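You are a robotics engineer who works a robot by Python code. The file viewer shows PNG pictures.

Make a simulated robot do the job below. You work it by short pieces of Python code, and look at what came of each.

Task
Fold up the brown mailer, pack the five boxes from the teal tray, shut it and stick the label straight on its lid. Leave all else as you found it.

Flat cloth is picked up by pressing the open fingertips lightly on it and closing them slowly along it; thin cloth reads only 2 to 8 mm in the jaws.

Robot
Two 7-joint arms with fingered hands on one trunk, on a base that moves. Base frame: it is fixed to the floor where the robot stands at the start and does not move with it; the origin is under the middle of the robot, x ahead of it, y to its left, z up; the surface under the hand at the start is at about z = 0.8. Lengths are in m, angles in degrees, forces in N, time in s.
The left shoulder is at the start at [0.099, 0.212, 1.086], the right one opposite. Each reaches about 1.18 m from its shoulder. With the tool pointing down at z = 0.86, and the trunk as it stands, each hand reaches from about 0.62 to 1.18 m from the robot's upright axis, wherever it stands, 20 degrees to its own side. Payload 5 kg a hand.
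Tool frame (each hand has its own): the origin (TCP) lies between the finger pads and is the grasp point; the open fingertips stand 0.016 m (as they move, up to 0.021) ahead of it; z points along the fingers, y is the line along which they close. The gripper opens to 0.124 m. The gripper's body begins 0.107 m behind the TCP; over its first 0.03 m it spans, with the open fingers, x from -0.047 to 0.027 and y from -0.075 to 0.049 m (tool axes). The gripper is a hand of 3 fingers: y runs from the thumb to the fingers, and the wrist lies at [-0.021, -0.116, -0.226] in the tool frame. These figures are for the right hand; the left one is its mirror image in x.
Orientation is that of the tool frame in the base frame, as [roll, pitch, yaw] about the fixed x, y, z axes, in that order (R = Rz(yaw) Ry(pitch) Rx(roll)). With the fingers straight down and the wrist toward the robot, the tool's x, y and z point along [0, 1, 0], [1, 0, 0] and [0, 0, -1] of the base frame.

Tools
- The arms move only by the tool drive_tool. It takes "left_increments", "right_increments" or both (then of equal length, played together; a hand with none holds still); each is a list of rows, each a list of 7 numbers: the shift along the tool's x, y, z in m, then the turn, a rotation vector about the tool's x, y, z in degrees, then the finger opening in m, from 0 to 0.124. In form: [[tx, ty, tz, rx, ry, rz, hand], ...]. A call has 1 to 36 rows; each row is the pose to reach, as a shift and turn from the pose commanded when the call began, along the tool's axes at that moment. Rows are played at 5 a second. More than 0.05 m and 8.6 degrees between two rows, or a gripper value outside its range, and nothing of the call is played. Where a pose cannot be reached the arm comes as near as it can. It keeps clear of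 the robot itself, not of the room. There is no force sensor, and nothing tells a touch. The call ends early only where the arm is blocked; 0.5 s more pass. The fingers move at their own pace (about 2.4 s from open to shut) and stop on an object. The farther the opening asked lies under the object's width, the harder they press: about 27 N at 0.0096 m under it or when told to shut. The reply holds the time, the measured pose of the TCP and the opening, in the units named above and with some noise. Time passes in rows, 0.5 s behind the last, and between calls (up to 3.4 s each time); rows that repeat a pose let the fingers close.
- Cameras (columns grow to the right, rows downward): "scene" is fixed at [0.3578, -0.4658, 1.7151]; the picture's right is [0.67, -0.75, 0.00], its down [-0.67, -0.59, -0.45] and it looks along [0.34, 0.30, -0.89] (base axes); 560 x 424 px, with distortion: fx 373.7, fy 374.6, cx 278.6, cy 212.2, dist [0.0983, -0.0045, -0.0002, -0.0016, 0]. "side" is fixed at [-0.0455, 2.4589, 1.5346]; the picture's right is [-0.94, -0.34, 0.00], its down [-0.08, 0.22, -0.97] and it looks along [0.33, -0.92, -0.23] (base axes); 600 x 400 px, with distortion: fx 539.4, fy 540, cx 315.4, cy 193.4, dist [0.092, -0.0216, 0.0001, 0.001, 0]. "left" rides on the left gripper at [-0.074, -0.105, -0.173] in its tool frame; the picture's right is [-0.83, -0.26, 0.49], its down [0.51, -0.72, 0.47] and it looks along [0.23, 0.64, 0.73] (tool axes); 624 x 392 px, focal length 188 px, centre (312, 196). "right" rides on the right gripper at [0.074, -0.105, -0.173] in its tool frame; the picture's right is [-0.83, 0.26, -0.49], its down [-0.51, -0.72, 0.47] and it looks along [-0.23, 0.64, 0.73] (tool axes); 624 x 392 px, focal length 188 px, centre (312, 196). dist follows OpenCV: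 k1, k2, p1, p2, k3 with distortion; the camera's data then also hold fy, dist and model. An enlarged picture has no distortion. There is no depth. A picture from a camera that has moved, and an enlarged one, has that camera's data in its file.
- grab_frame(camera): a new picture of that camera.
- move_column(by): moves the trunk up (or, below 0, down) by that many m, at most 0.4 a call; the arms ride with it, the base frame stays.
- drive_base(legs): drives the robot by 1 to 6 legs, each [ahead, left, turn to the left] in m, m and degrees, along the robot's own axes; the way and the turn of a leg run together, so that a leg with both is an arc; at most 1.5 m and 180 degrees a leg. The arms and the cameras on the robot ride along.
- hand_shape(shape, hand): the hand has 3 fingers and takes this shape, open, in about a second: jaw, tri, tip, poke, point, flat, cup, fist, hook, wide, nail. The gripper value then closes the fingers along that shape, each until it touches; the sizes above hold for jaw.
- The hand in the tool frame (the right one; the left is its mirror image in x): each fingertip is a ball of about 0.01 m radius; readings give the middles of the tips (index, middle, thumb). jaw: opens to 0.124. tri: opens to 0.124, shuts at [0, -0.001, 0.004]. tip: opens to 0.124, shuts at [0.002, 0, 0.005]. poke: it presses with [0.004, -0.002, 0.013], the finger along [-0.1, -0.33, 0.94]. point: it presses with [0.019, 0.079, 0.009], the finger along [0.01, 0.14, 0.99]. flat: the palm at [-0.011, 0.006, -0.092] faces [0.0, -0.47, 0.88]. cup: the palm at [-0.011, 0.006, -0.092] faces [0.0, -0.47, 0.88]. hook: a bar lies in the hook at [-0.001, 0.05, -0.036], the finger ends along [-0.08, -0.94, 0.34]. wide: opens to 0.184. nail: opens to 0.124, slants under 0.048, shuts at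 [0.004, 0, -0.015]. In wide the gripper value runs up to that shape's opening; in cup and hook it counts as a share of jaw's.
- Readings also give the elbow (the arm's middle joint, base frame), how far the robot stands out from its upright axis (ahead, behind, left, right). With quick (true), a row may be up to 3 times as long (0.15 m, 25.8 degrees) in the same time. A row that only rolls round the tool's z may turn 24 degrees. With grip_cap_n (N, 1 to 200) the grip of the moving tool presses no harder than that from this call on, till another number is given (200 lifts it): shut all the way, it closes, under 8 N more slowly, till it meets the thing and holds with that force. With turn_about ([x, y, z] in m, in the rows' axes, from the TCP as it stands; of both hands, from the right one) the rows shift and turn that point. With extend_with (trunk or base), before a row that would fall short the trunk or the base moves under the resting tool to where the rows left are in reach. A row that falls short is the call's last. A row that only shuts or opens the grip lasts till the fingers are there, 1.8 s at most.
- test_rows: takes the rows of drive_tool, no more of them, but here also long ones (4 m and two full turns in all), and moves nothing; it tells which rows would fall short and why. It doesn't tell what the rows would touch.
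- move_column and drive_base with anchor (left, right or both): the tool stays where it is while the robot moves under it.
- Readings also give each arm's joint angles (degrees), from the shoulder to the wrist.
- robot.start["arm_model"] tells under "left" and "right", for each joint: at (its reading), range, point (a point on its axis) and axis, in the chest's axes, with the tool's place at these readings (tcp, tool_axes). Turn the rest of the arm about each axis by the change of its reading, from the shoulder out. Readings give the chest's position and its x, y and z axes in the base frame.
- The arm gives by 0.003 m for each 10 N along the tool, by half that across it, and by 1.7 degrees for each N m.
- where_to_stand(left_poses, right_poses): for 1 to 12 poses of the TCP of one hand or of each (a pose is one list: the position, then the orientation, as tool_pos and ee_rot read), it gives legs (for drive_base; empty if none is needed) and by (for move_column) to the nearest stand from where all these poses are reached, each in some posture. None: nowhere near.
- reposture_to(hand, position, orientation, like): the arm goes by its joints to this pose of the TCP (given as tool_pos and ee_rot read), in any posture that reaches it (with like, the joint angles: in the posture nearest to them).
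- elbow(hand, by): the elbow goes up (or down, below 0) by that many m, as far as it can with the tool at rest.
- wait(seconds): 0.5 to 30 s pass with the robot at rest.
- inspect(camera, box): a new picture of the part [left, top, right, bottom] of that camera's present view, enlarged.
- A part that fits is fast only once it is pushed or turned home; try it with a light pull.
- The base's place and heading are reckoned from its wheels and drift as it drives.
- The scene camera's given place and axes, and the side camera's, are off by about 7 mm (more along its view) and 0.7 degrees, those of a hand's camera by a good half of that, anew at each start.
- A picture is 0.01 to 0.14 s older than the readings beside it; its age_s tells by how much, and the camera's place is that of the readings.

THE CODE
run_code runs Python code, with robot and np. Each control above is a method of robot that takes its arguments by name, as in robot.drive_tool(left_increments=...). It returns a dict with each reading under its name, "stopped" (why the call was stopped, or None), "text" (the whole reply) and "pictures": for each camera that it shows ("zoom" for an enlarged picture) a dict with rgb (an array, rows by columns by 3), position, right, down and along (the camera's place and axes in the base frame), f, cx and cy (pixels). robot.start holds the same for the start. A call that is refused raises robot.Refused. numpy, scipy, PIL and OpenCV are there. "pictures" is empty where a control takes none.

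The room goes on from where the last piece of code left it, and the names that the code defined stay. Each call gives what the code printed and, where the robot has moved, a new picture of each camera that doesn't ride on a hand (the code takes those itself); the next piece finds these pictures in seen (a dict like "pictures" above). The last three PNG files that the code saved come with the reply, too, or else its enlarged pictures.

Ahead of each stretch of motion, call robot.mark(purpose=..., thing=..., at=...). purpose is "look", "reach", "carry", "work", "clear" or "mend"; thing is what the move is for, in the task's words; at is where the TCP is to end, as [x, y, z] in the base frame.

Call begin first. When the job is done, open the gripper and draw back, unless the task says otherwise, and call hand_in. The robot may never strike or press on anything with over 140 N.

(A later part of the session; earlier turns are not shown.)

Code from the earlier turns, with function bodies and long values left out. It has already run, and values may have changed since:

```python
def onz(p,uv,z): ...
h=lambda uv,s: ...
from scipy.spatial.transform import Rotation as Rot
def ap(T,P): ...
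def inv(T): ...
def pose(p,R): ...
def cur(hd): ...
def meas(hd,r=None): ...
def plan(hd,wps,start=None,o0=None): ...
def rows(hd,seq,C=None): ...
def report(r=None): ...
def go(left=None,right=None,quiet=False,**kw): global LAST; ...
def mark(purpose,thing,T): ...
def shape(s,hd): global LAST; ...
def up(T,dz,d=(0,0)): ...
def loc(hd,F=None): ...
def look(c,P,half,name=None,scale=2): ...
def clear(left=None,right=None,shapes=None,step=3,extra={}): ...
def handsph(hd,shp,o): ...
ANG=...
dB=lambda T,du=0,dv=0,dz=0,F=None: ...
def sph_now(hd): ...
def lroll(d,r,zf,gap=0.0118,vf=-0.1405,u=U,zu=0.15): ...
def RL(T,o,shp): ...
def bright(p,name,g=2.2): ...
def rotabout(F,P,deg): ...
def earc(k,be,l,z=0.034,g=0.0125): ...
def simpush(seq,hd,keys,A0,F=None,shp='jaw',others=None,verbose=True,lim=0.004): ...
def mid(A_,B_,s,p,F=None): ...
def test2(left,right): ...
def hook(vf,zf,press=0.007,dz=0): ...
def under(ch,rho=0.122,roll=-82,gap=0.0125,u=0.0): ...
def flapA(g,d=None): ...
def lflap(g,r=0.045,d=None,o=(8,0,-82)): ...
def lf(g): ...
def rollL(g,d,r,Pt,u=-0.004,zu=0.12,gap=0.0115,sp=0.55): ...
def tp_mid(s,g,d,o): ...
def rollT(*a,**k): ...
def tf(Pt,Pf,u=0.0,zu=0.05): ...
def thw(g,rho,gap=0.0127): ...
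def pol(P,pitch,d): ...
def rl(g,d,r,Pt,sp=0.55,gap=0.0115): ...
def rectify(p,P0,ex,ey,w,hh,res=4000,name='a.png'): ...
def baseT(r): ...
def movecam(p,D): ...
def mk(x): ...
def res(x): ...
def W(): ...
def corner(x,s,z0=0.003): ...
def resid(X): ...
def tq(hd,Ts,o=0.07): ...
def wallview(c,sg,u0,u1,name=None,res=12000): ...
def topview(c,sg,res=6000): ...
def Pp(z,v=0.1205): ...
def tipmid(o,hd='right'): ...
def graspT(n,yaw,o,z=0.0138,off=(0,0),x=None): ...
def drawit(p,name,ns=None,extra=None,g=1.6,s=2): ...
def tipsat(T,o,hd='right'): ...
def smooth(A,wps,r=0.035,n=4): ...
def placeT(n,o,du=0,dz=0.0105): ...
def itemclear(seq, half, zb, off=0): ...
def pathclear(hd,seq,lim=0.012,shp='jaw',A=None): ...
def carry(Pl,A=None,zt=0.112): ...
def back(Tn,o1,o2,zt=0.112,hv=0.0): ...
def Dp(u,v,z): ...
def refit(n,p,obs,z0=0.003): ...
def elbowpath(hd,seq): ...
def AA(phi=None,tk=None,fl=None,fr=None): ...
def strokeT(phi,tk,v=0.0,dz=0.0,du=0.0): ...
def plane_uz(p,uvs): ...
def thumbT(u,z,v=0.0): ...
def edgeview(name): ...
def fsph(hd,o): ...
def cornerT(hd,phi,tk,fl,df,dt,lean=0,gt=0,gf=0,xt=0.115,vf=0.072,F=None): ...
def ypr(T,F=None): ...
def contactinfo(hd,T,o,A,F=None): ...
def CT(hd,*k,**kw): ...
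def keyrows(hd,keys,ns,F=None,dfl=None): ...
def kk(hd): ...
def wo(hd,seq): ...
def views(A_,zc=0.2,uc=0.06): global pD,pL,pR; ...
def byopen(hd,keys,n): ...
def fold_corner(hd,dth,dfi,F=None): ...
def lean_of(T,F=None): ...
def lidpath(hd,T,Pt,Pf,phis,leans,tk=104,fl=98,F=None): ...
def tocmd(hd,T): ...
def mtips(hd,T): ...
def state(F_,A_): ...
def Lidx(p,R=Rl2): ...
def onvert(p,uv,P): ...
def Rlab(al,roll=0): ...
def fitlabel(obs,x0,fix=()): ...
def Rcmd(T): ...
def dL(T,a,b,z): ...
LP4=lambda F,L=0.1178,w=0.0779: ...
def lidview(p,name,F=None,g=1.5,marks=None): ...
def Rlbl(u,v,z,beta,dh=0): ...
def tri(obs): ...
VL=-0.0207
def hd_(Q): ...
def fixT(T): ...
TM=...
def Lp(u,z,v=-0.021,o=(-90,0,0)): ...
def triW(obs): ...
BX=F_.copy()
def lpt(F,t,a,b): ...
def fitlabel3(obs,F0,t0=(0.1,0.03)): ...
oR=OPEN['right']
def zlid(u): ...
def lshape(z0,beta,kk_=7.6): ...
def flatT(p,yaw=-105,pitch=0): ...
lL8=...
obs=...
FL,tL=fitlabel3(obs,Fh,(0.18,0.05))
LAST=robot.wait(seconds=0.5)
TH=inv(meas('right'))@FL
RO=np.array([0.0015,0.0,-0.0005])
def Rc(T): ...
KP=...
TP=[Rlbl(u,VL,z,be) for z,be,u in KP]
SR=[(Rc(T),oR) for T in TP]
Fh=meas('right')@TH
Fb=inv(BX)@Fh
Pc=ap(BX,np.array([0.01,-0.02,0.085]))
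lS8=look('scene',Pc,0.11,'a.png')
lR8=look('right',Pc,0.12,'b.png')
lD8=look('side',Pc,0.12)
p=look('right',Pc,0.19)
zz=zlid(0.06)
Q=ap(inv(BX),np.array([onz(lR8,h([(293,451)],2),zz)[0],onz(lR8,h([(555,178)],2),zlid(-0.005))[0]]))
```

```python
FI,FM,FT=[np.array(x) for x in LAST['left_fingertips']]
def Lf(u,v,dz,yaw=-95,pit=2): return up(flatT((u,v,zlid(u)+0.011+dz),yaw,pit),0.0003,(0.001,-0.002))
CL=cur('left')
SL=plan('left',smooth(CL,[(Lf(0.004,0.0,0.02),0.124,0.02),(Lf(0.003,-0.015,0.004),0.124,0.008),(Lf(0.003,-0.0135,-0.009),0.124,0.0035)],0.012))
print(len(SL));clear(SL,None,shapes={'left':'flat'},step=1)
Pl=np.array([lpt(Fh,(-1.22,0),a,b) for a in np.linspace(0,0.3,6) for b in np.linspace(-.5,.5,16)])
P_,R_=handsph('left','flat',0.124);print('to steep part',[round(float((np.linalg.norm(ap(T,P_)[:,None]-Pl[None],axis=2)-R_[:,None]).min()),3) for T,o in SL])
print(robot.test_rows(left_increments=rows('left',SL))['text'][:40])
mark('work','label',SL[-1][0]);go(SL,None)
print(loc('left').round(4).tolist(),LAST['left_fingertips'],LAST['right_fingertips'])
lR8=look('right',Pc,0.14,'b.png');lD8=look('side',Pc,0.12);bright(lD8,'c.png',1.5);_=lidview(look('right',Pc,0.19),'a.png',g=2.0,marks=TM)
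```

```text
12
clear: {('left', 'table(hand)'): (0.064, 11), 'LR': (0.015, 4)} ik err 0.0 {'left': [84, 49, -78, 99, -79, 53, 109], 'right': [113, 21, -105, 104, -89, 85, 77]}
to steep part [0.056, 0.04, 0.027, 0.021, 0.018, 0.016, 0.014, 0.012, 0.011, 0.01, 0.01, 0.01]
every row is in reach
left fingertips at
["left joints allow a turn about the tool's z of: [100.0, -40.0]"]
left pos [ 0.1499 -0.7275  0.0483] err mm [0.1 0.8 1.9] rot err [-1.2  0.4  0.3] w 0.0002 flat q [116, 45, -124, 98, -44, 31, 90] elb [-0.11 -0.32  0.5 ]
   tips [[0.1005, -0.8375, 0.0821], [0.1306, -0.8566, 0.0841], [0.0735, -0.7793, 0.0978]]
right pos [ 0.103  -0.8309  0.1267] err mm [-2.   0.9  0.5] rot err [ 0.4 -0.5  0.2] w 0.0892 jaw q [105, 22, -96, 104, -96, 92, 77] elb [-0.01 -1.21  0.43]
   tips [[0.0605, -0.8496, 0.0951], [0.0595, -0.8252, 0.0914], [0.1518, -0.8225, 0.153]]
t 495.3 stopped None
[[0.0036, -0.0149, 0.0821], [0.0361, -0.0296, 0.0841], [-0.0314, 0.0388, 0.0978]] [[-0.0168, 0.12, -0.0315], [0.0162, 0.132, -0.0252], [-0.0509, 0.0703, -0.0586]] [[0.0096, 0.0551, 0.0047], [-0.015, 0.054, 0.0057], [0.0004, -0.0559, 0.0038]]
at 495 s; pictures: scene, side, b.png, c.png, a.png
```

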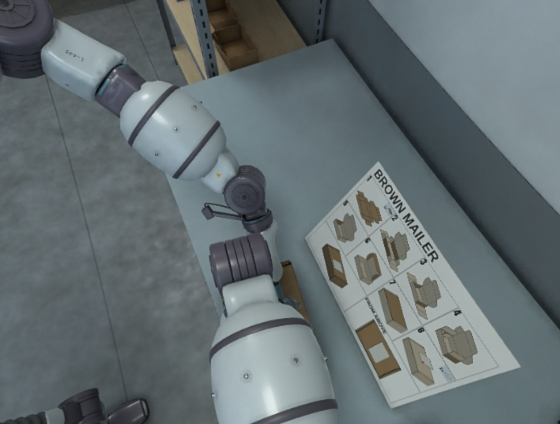

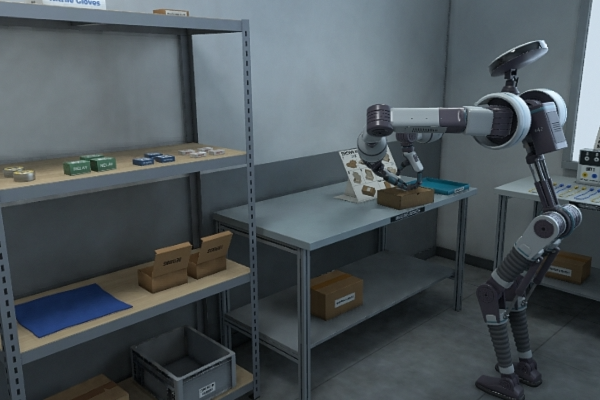

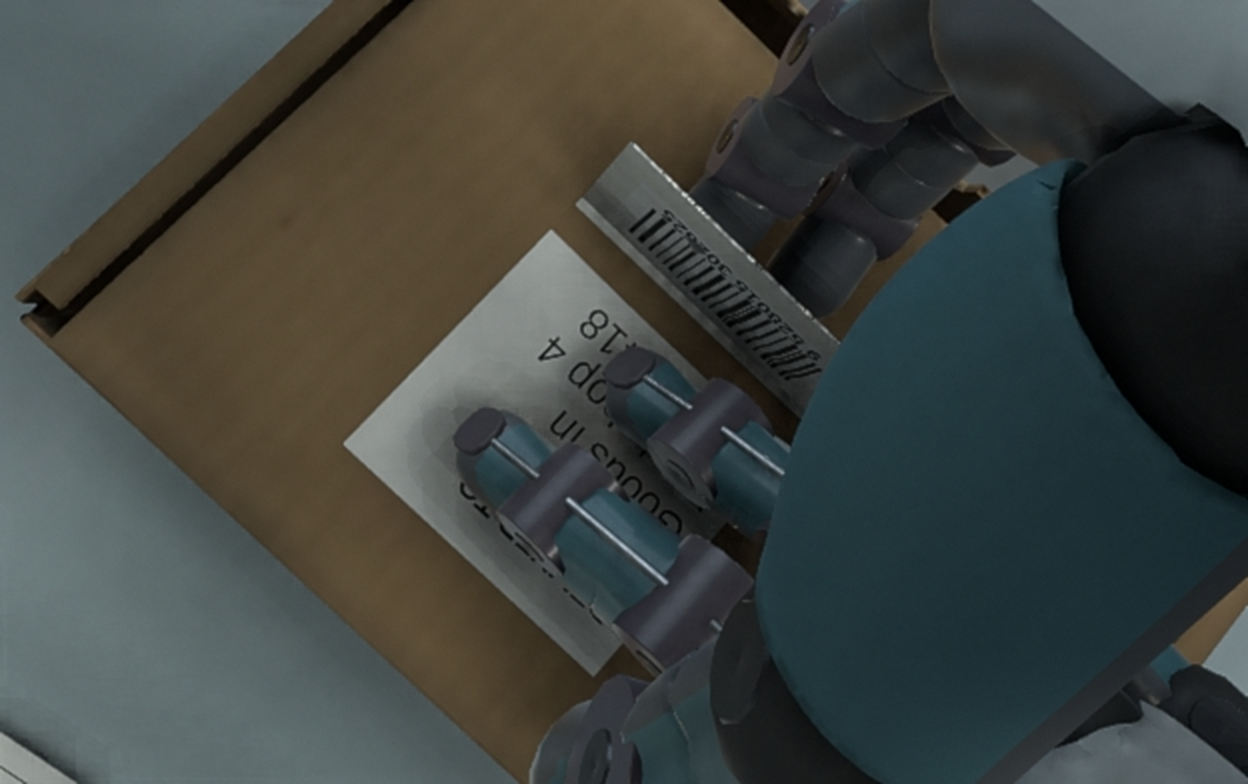

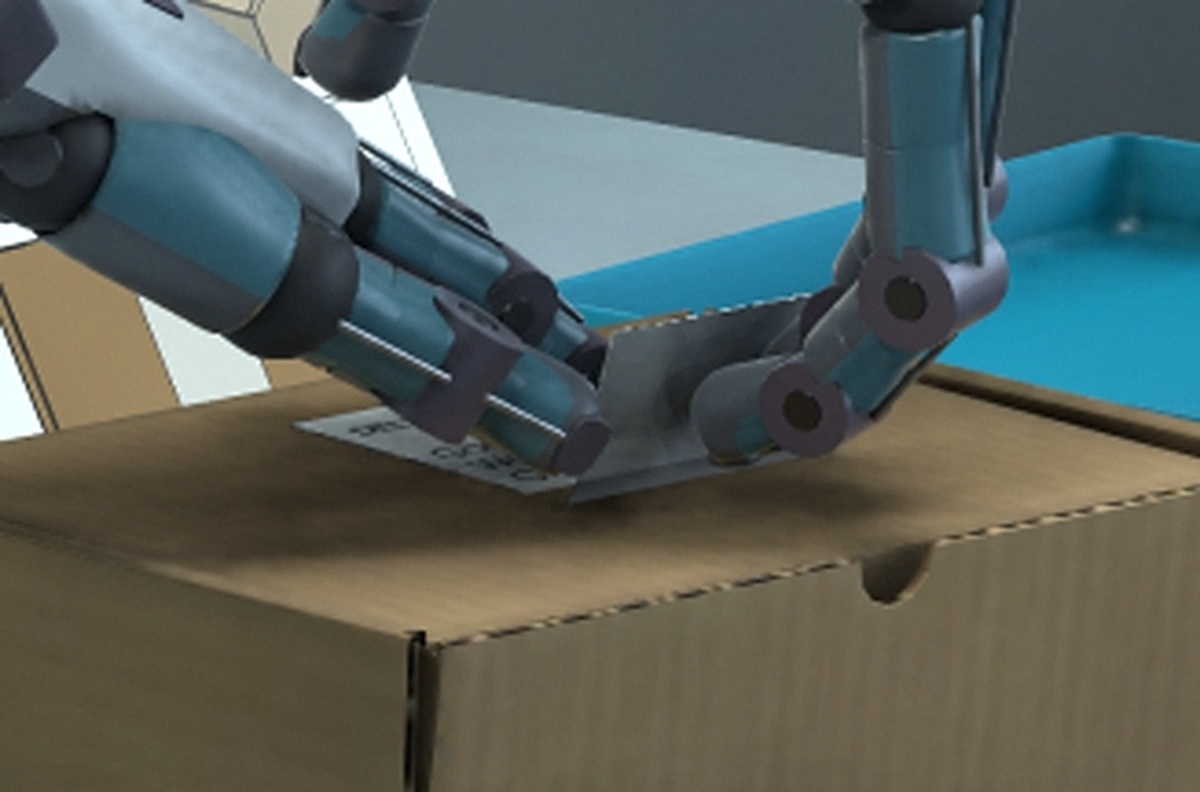

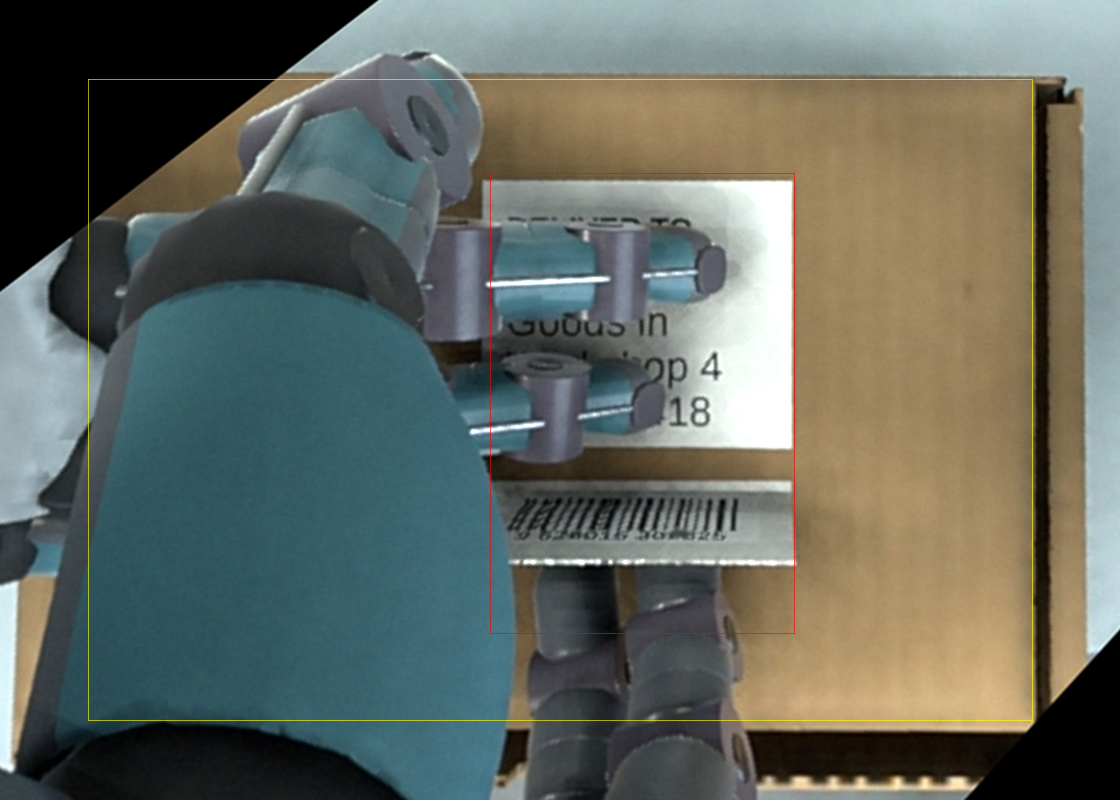

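```python
CL=cur('left');CR=cur('right')
SL=[(dB(CL,0,0.0004*i,-0.002*i),0.124) for i in(1,2,3,4)]
SR=[(CR,oR)]*4+[(dB(CR,-d,0,-d*0.12),oR) for d in(0.002,0.005,0.008,0.011,0.014)]
mark('work','label',SR[-1][0]);go(SL,SR)
print(loc('left').round(4).tolist(),loc('right').round(4).tolist(),LAST['left_fingertips'],LAST['right_fingertips'])
lR8=look('right',Pc,0.14,'b.png');lD8=look('side',Pc,0.12);bright(lD8,'c.png',1.5);lL8=look('left',ap(BX,np.array([-0.025,-0.02,0.09])),0.08);bright(lL8,'a.png',1.6)
```

```text
["left joints allow a turn about the tool's z of: [110.0, -40.0]", "right joints allow a turn about the tool's z of: [130.0, -180.0]"]
left pos [ 0.1482 -0.7278  0.0448] err mm [-1.8 -1.1  6.4] rot err [-2.9  0.8  0.3] w 0.0002 flat q [114, 46, -122, 97, -43, 32, 88] elb [-0.11 -0.31  0.48]
   tips [[0.1, -0.8362, 0.0821], [0.1274, -0.8556, 0.0839], [0.0721, -0.7782, 0.0962]]
right pos [ 0.0884 -0.8293  0.1248] err mm [-2.7  0.5  0.3] rot err [ 0.4 -0.4  0.3] w 0.0888 jaw q [105, 23, -96, 106, -96, 92, 78] elb [-0.02 -1.21  0.43]
   tips [[0.0459, -0.8481, 0.0933], [0.0448, -0.8237, 0.0896], [0.1372, -0.8207, 0.151]]
t 497.5 stopped None
[[0.0029, -0.0138, 0.0821], [0.0328, -0.0291, 0.0839], [-0.033, 0.0397, 0.0962]] [[-0.0489, -0.0332, 0.0933], [-0.0536, -0.0093, 0.0896], [0.0375, 0.0068, 0.151]] [[-0.016, 0.1192, -0.0315], [0.0144, 0.1321, -0.0252], [-0.0509, 0.0703, -0.0586]] [[0.0096, 0.0551, 0.0047], [-0.015, 0.054, 0.0057], [0.0004, -0.0559, 0.0038]]
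at 497 s; pictures: scene, side, b.png, c.png, a.png
```

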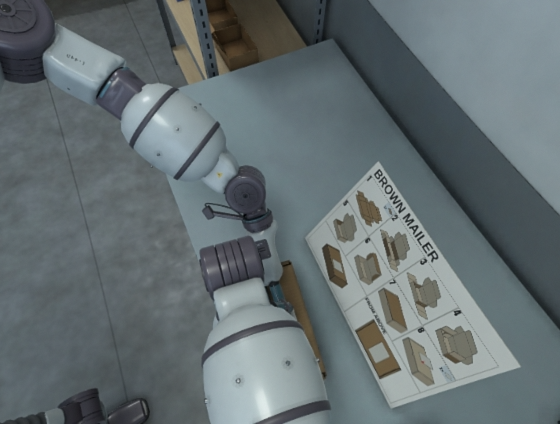

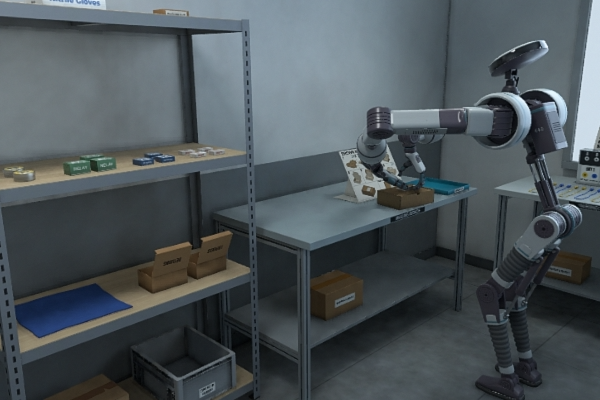

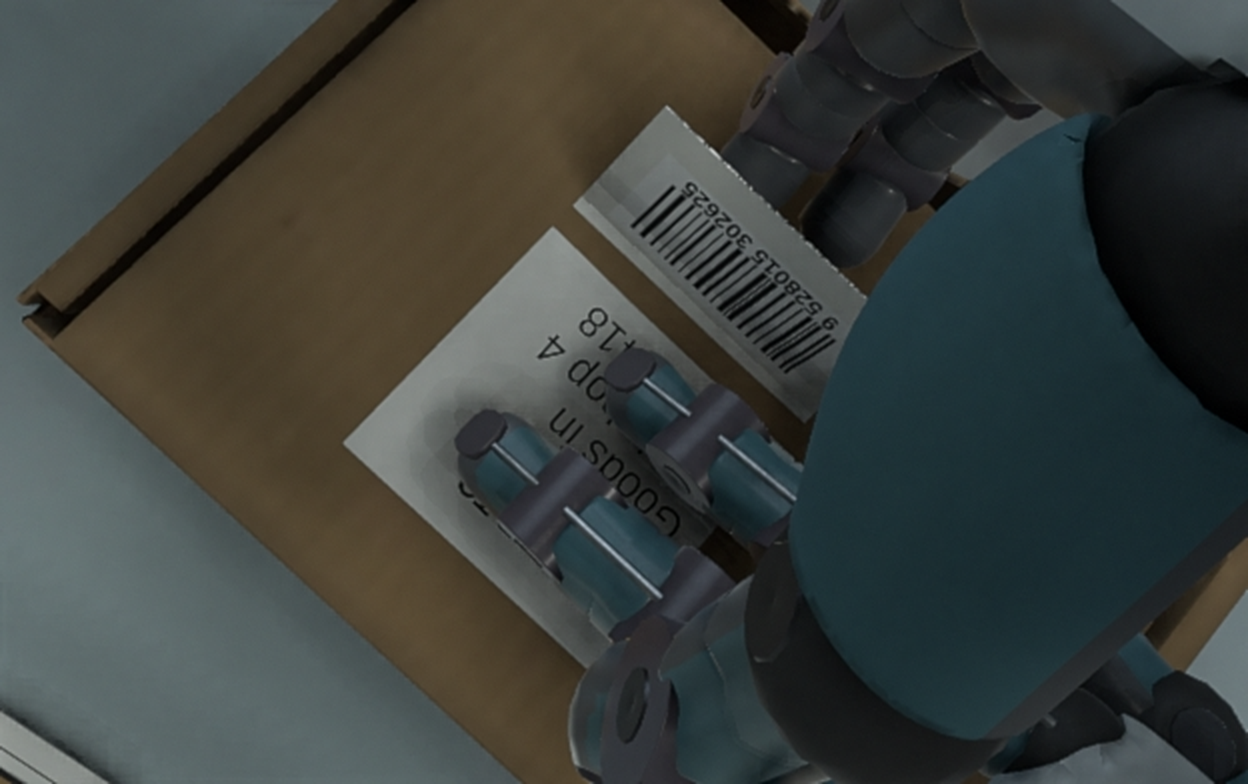

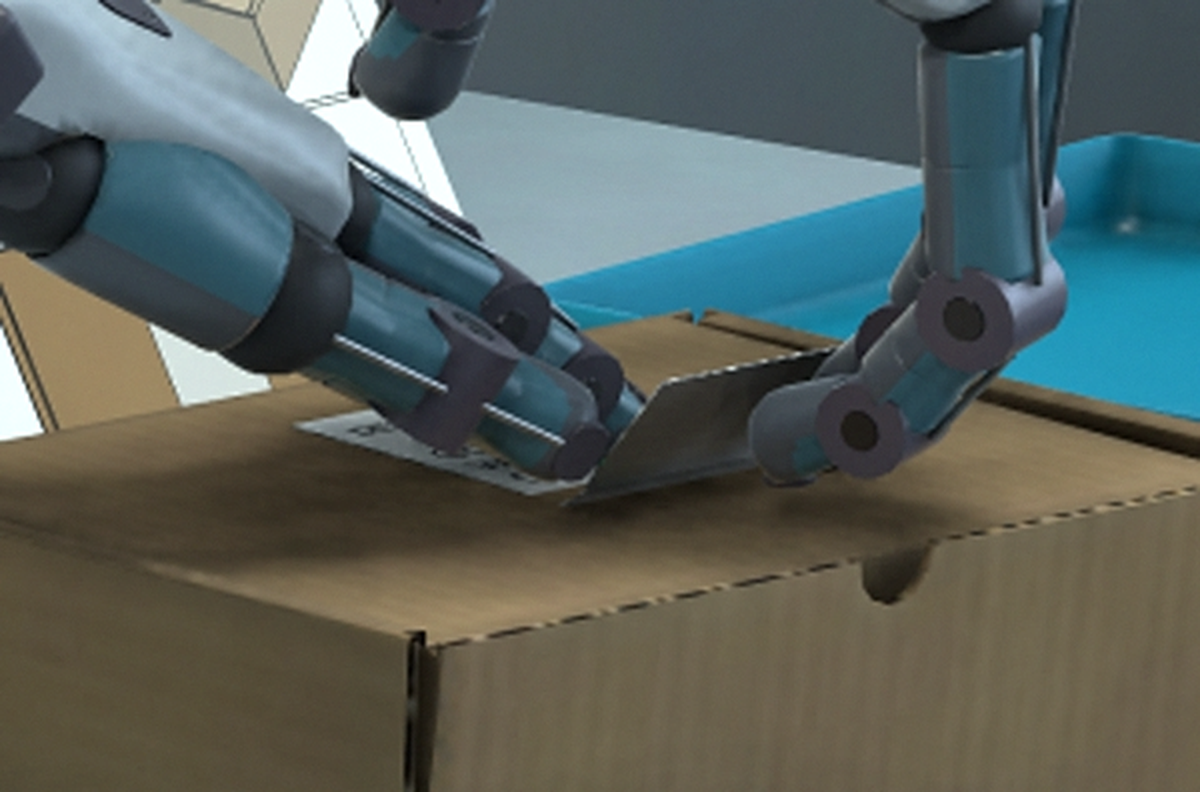

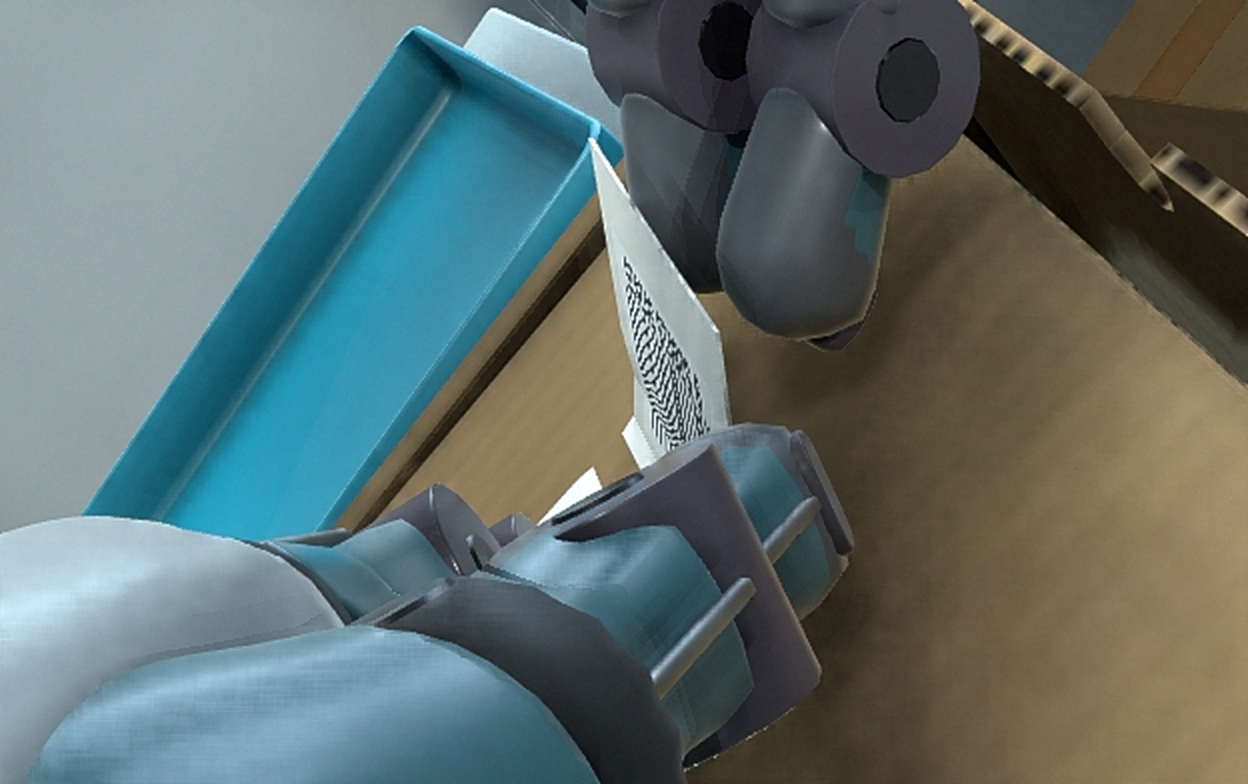

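```python
CR=cur('right')
SR=plan('right',[(dB(CR,-0.012,0,0.002),oR,0.005),(dB(CR,-0.035,0,0.016),oR,0.01)]);SR=[(T,oR) for T,o in SR]
print(pathclear('right',SR,A=ANG))
mark('clear','label',SR[-1][0]);go(None,SR)
lR8=look('right',Pc,0.14,'b.png');lD8=look('side',Pc,0.12);bright(lD8,'c.png',1.5);lL8=look('left',ap(BX,np.array([-0.025,-0.02,0.09])),0.08);bright(lL8,'a.png',1.6)
```

```text
{'lid': (9, (-16, 55, 5), 0)}
["right joints allow a turn about the tool's z of: [120.0, -180.0]"]
left pos [ 0.1489 -0.7279  0.0467] err mm [-1.1 -1.2  8.3] rot err [-3.1  0.6  0.4] w 0.119 flat q [114, 46, -122, 97, -42, 32, 88] elb [-0.12 -0.31  0.48]
   tips [[0.0999, -0.8353, 0.0825], [0.1297, -0.8542, 0.083], [0.0728, -0.7783, 0.0981]]
right pos [ 0.0543 -0.8245  0.1408] err mm [-2.1  0.3  0.3] rot err [ 0.4 -0.4  0.3] w 0.0888 jaw q [105, 23, -95, 111, -95, 94, 83] elb [-0.02 -1.21  0.43]
   tips [[0.0119, -0.8433, 0.1093], [0.0107, -0.8189, 0.1056], [0.1031, -0.8159, 0.167]]
t 499.3 stopped None
at 499 s; pictures: scene, side, b.png, c.png, a.png
```

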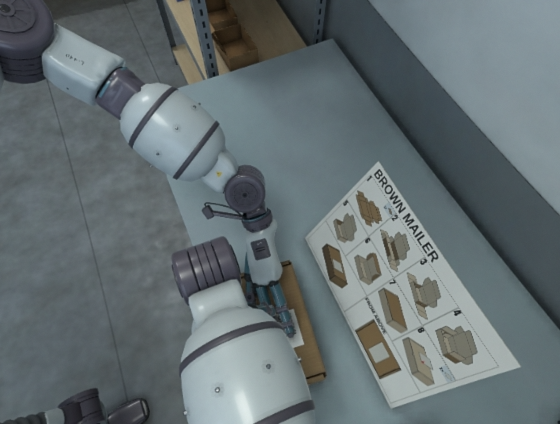

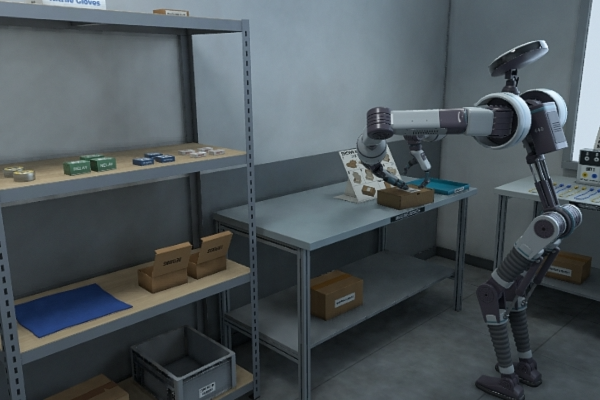

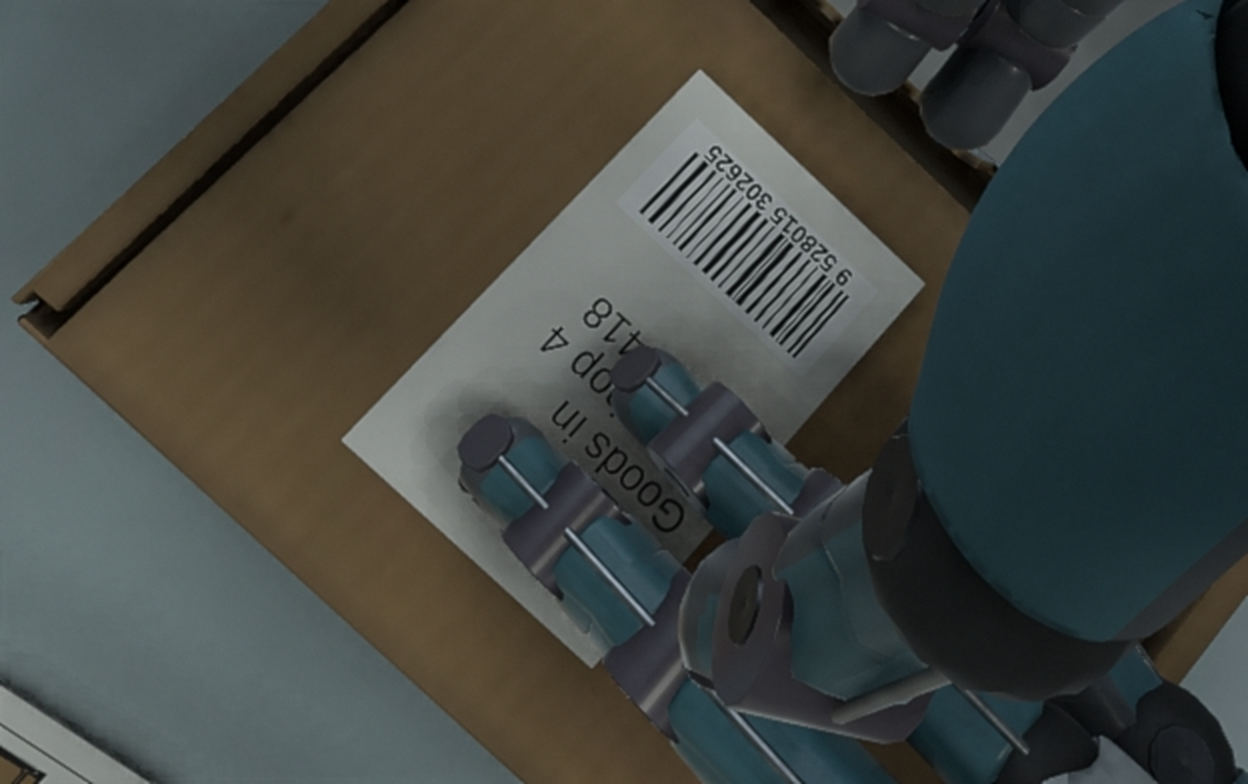

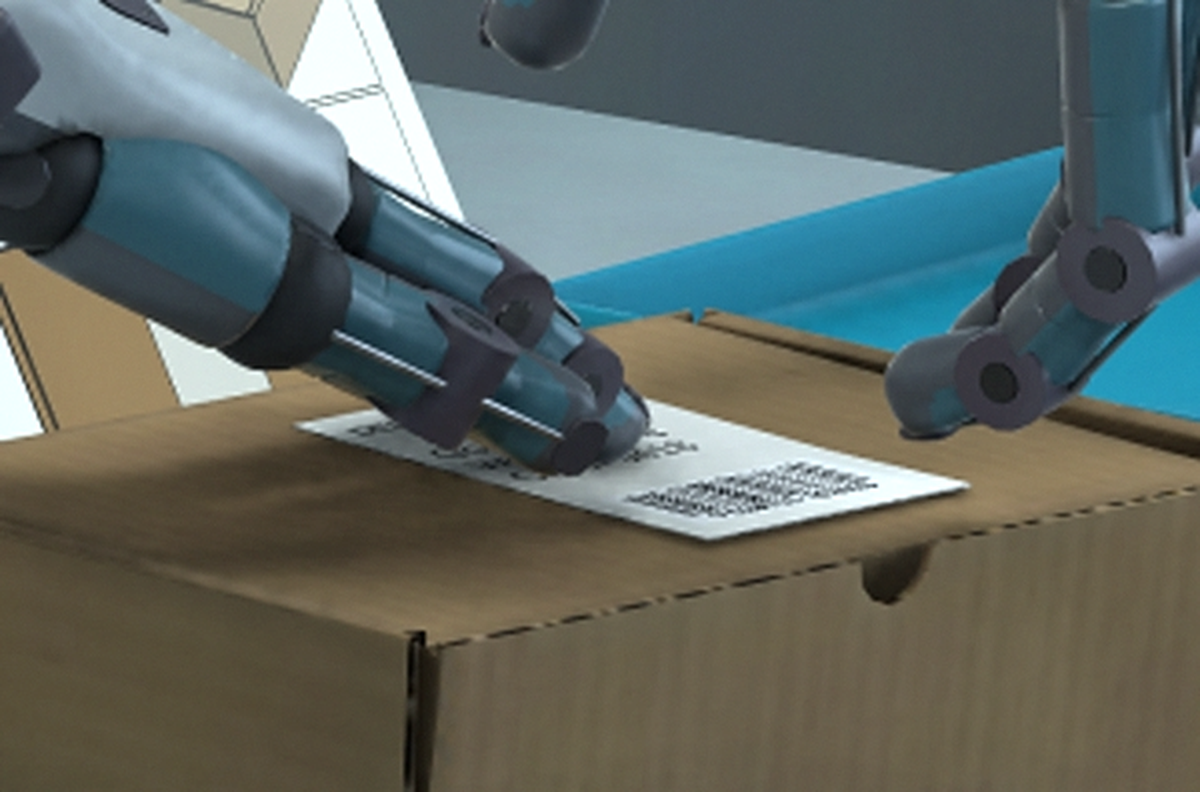

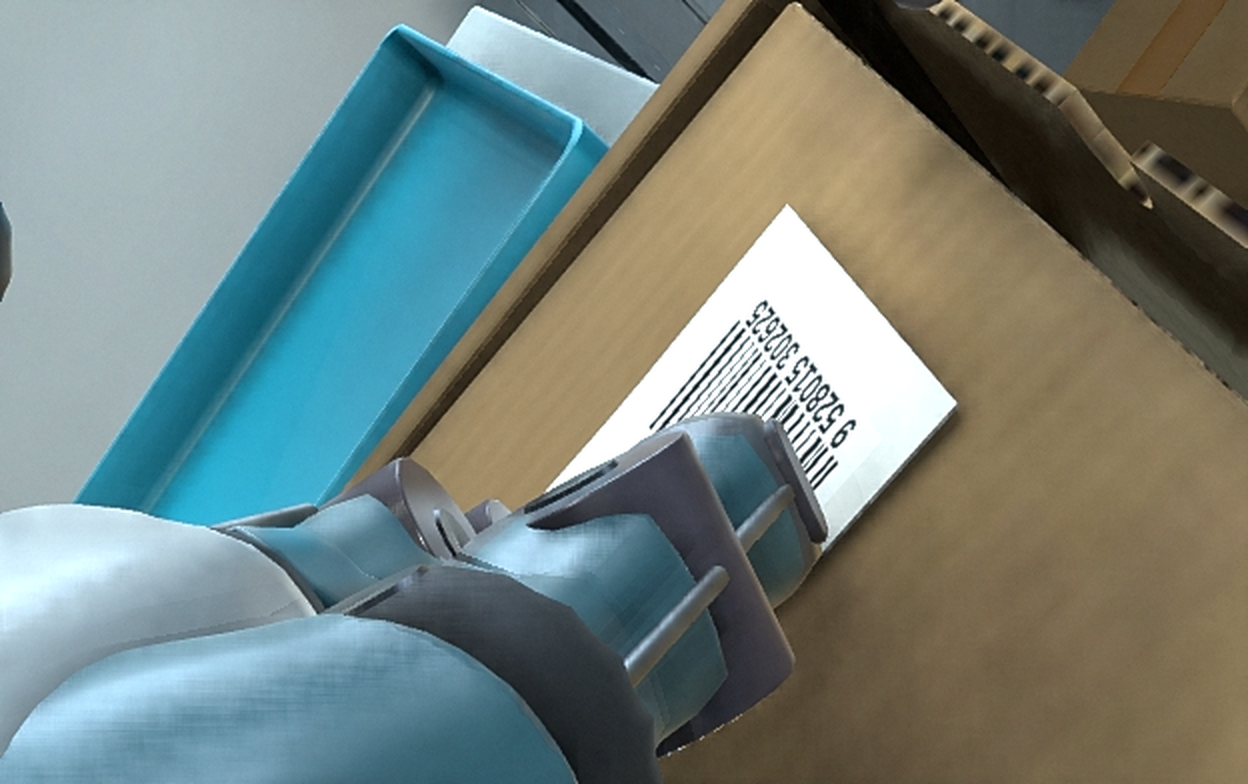

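```python
CL=cur('left');CR=cur('right')
wp=[(Lf(0.002,-0.015,0.008),0.124,0.008),(Lf(-0.037,-0.016,0.008),0.124,0.014),(Lf(-0.037,-0.016,0.0),0.124,0.006),(Lf(-0.037,-0.012,-0.016),0.124,0.005)]
SL=plan('left',smooth(CL,wp,0.005));SL+=[SL[-1]]*2
SR=[(T,oR) for T,o in plan('right',[(dB(CR,-0.028,-0.012,0.0),oR,0.008)])]
print(len(SL));clear(SL,SR,shapes={'left':'flat'},step=1)
print([ap(inv(BX)@T,FI).round(3).tolist() for T,o in SL])
if test2(SL,SR):
    mark('work','label',SL[-1][0]);go(SL,SR)
    print(loc('left').round(4).tolist(),loc('right').round(4).tolist())
    lR8=look('right',Pc,0.14,'b.png');lD8=look('side',Pc,0.12);bright(lD8,'c.png',1.5)
```

```text
14
clear: {('left', 'table(hand)'): (0.055, 11), 'LR': (0.034, 6)} ik err 0.0001 {'left': [80, 52, -76, 104, -82, 52, 111], 'right': [114, 22, -105, 115, -89, 85, 86]}
[[0.004, -0.014, 0.071], [0.004, -0.015, 0.079], [0.004, -0.016, 0.086], [-0.002, -0.017, 0.092], [-0.015, -0.017, 0.092], [-0.029, -0.018, 0.091], [-0.036, -0.018, 0.089], [-0.036, -0.018, 0.083], [-0.036, -0.017, 0.079], [-0.036, -0.016, 0.074], [-0.036, -0.014, 0.069], [-0.036, -0.014, 0.067], [-0.036, -0.014, 0.067], [-0.036, -0.014, 0.067]]
every row is in reach
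["left joints allow a turn about the tool's z of: [130.0, -30.0]", "right joints allow a turn about the tool's z of: [120.0, -180.0]"]
left pos [ 0.1097 -0.7222  0.0437] err mm [-0.7 -1.1  5.9] rot err [-2.2  0.5  0.6] w 0.0001 flat q [117, 48, -126, 104, -46, 28, 91] elb [-0.13 -0.3   0.5 ]
   tips [[0.0609, -0.8329, 0.0815], [0.0899, -0.852, 0.082], [0.0337, -0.7735, 0.0942]]
right pos [ 0.024  -0.8337  0.1399] err mm [-3.  -1.1 -0.6] rot err [ 0.4 -0.4  0.2] w 0.0888 jaw q [106, 24, -96, 116, -95, 93, 86] elb [-0.02 -1.22  0.43]
   tips [[-0.0185, -0.8525, 0.1084], [-0.0196, -0.8281, 0.1047], [0.0728, -0.8253, 0.1661]]
t 502.6 stopped None
[[-0.0363, -0.0161, 0.0815], [-0.0048, -0.0309, 0.082], [-0.0717, 0.0388, 0.0942]] [[-0.112, -0.0468, 0.1084], [-0.1166, -0.0228, 0.1047], [-0.0255, -0.0068, 0.1661]]
at 503 s; pictures: scene, side, b.png, c.png
```

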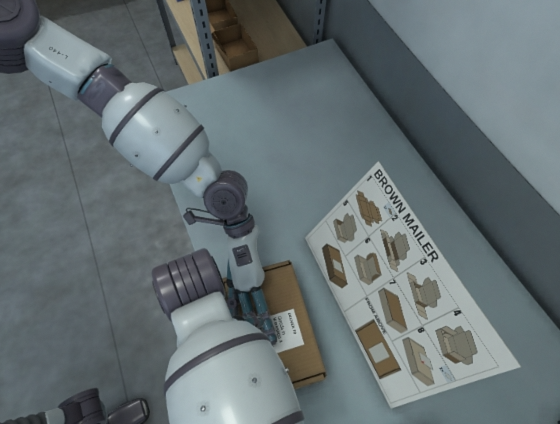

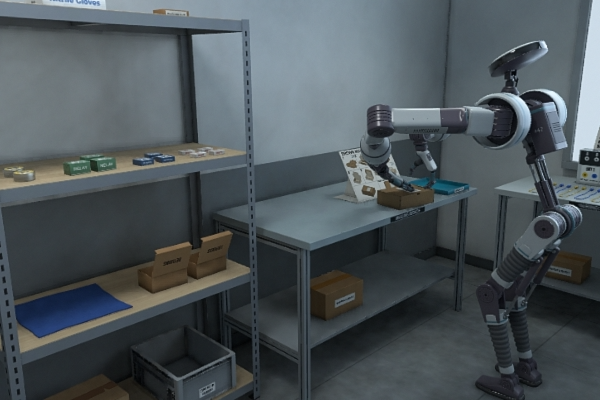

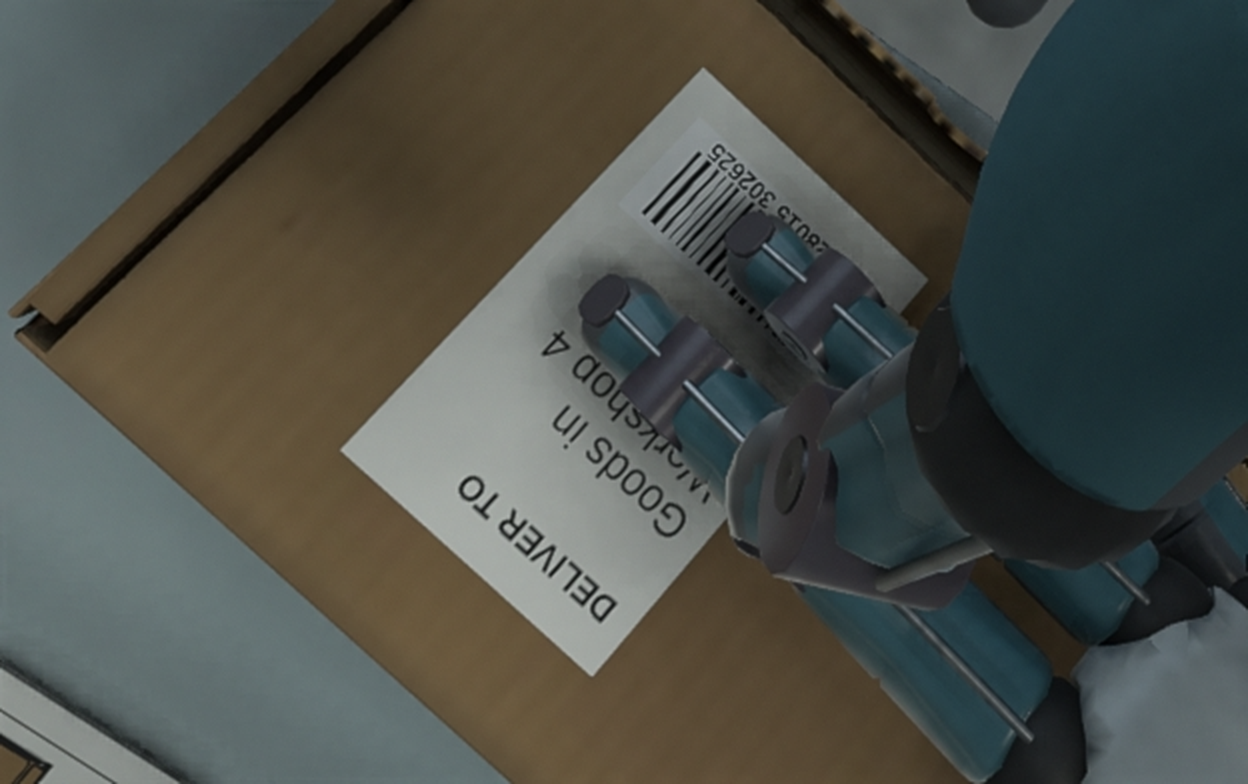

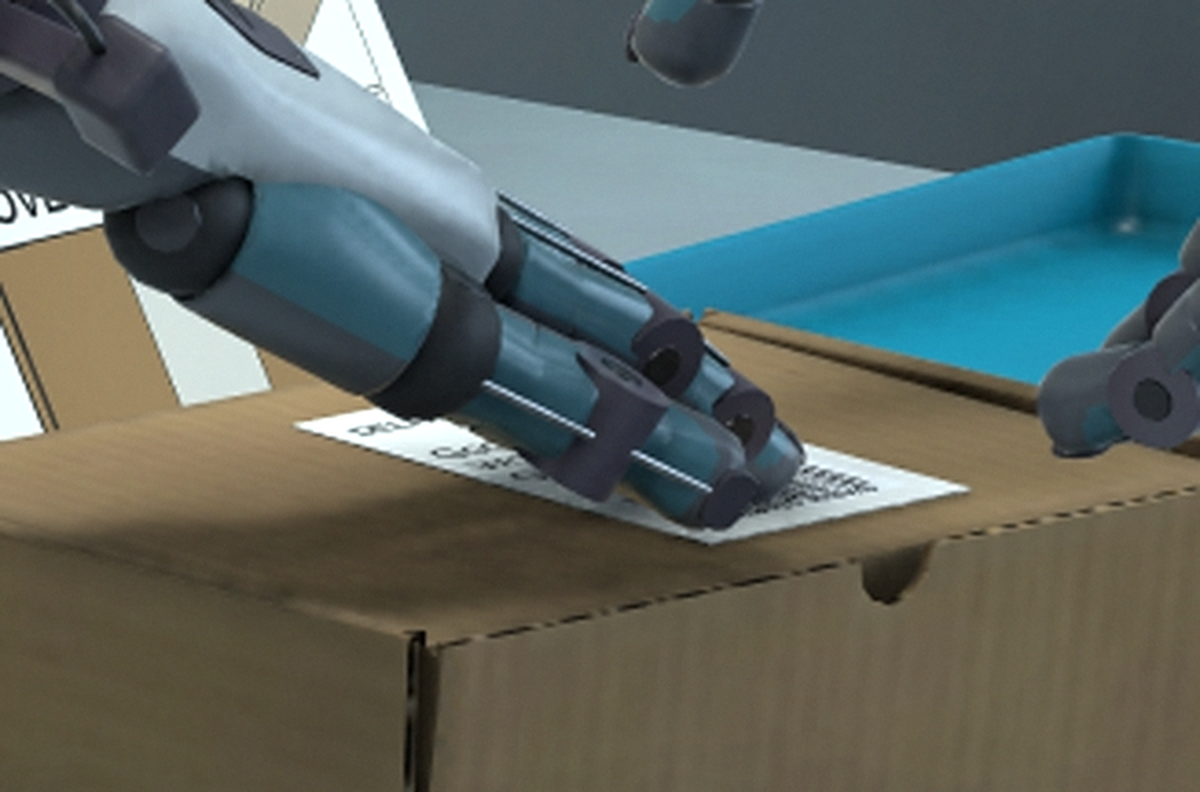

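```python
CL=cur('left');CR=cur('right');ri=loc('right')[0]
def Ri(u,v,z): return dB(CR,u-ri[0],v-ri[1],z-ri[2])
TLe=flatT((-0.02,0.24,0.22),-95,2)
SL=plan('left',smooth(CL,[(Lf(-0.037,-0.014,0.012),0.124,0.01),(Lf(-0.033,0.08,0.05),0.124,0.03),(TLe,0.124,0.04)],0.02))
TRe=pose(ap(BX,np.array([-0.10,-0.20,0.26])),CR[:3,:3])
wp=[(Ri(-0.111,-0.042,0.054),oR,0.013),(Ri(-0.072,-0.040,0.054),oR,0.007)]
SR=[(CR,oR)]*4+plan('right',smooth(CR,wp,0.008));n1=len(SR)
SR+=plan('right',smooth(SR[-1][0],[(Ri(-0.105,-0.045,0.085),0.1,0.016),(TRe,0.124,0.04)],0.02),start=SR[-1][0],o0=oR)
print(len(SL),n1,len(SR),pathclear('right',SR[:n1],A=ANG));clear(SL,SR,shapes={'left':'flat'},step=1)
print([ap(inv(BX),tipsat(T,o,'right')[0]).round(3).tolist() for T,o in SR]);test2(SL,SR)
```

```text
12 15 25 {'front': (-12, (9, 58, -2), 12), 'lid': (-1, (9, 62, -8), 14), 'tuck': (-11, (9, 55, 5), 13)}
clear: {('left', 'table(hand)'): (0.06, 0), ('right', 'table(hand)'): (0.041, 11), 'LR': (0.032, 2)} ik err 0.0001 {'left': [93, 67, -74, 91, -59, 72, 89], 'right': [125, 47, -101, 134, -81, 92, 80]}
[[-0.11, -0.045, 0.109], [-0.11, -0.045, 0.109], [-0.11, -0.045, 0.109], [-0.11, -0.045, 0.109], [-0.109, -0.044, 0.103], [-0.109, -0.043, 0.091], [-0.109, -0.042, 0.079], [-0.109, -0.041, 0.066], [-0.106, -0.04, 0.057], [-0.099, -0.039, 0.055], [-0.093, -0.039, 0.055], [-0.086, -0.039, 0.055], [-0.08, -0.038, 0.055], [-0.073, -0.038, 0.055], [-0.07, -0.038, 0.055], [-0.076, -0.039, 0.059], [-0.089, -0.041, 0.068], [-0.103, -0.047, 0.082], [-0.113, -0.07, 0.103], [-0.12, -0.099, 0.125], [-0.127, -0.128, 0.146], [-0.135, -0.157, 0.167], [-0.142, -0.185, 0.188], [-0.15, -0.214, 0.21], [-0.154, -0.229, 0.22]]
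every row is in reach
at 503 s; pictures: scene, side
```

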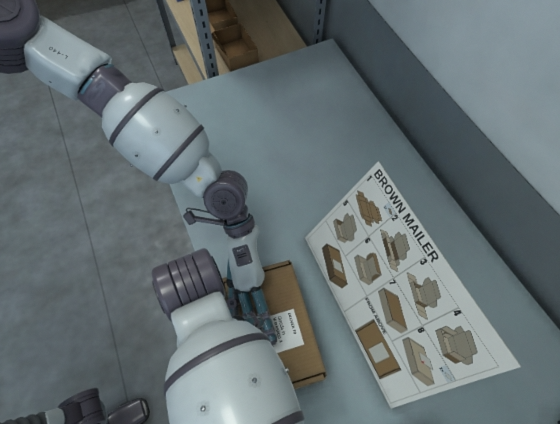

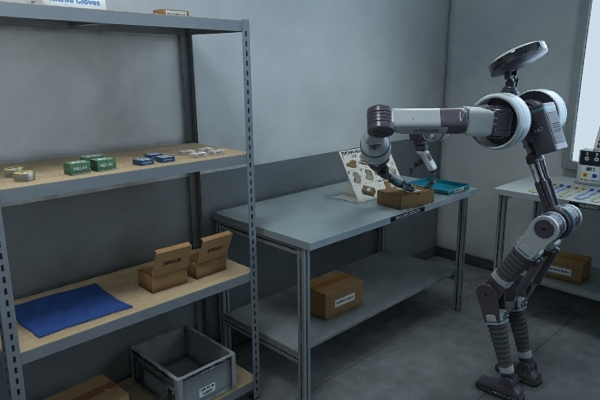

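```python
TRe=pose(ap(BX,np.array([-0.09,-0.175,0.26])),CR[:3,:3])
SR1=SR[:n1];SR2=plan('right',smooth(SR1[-1][0],[(Ri(-0.105,-0.045,0.085),0.1,0.016),(TRe,0.124,0.04)],0.02),start=SR1[-1][0],o0=oR)
mark('mend','brown mailer',SR1[-1][0]);go(SL,SR1,quiet=True)
mark('clear','brown mailer',TRe);go(None,SR2,quiet=True)
shape('jaw','left');report()
Pc=ap(BX,np.array([0.03,0,0.075]))
fS=look('scene',Pc,0.22,'a.png');fD=look('side',Pc-np.array([0,0,0.03]),0.2);bright(fD,'b.png',1.5);fR=look('right',Pc,0.24,'c.png')
```

```text
["left joints allow a turn about the tool's z of: [270.0, -60.0]", "right joints allow a turn about the tool's z of: [120.0, -170.0]"]
["right joints allow a turn about the tool's z of: [90.0, -90.0]"]
[[-0.0085, 0.07, 0.0036], [0.0152, 0.0778, 0.0055], [-0.0105, -0.0647, 0.0058]] 0.1197
left pos [ 0.1604 -0.4691  0.19  ] err mm [-1.8  3.  -0.6] rot err [-0.5  0.2  0.3] w 0.1197 jaw q [129, 65, -122, 91, -40, 60, 77] elb [-0.25 -0.21  0.53]
   tips [[0.1374, -0.5359, 0.1876], [0.1586, -0.5486, 0.1916], [0.1661, -0.4045, 0.1791]]
right pos [-0.0173 -0.9838  0.2591] err mm [-2.3 -1.3 -0.9] rot err [ 0.2 -0.2  0.5] w 0.123 jaw q [114, 45, -89, 132, -84, 100, 82] elb [-0.1  -1.37  0.5 ]
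   tips [[-0.0708, -1.0043, 0.221], [-0.0772, -0.9807, 0.2147], [0.0447, -0.9716, 0.2955]]
t 509.3 stopped None
at 509 s; pictures: scene, side, a.png, b.png, c.png
```

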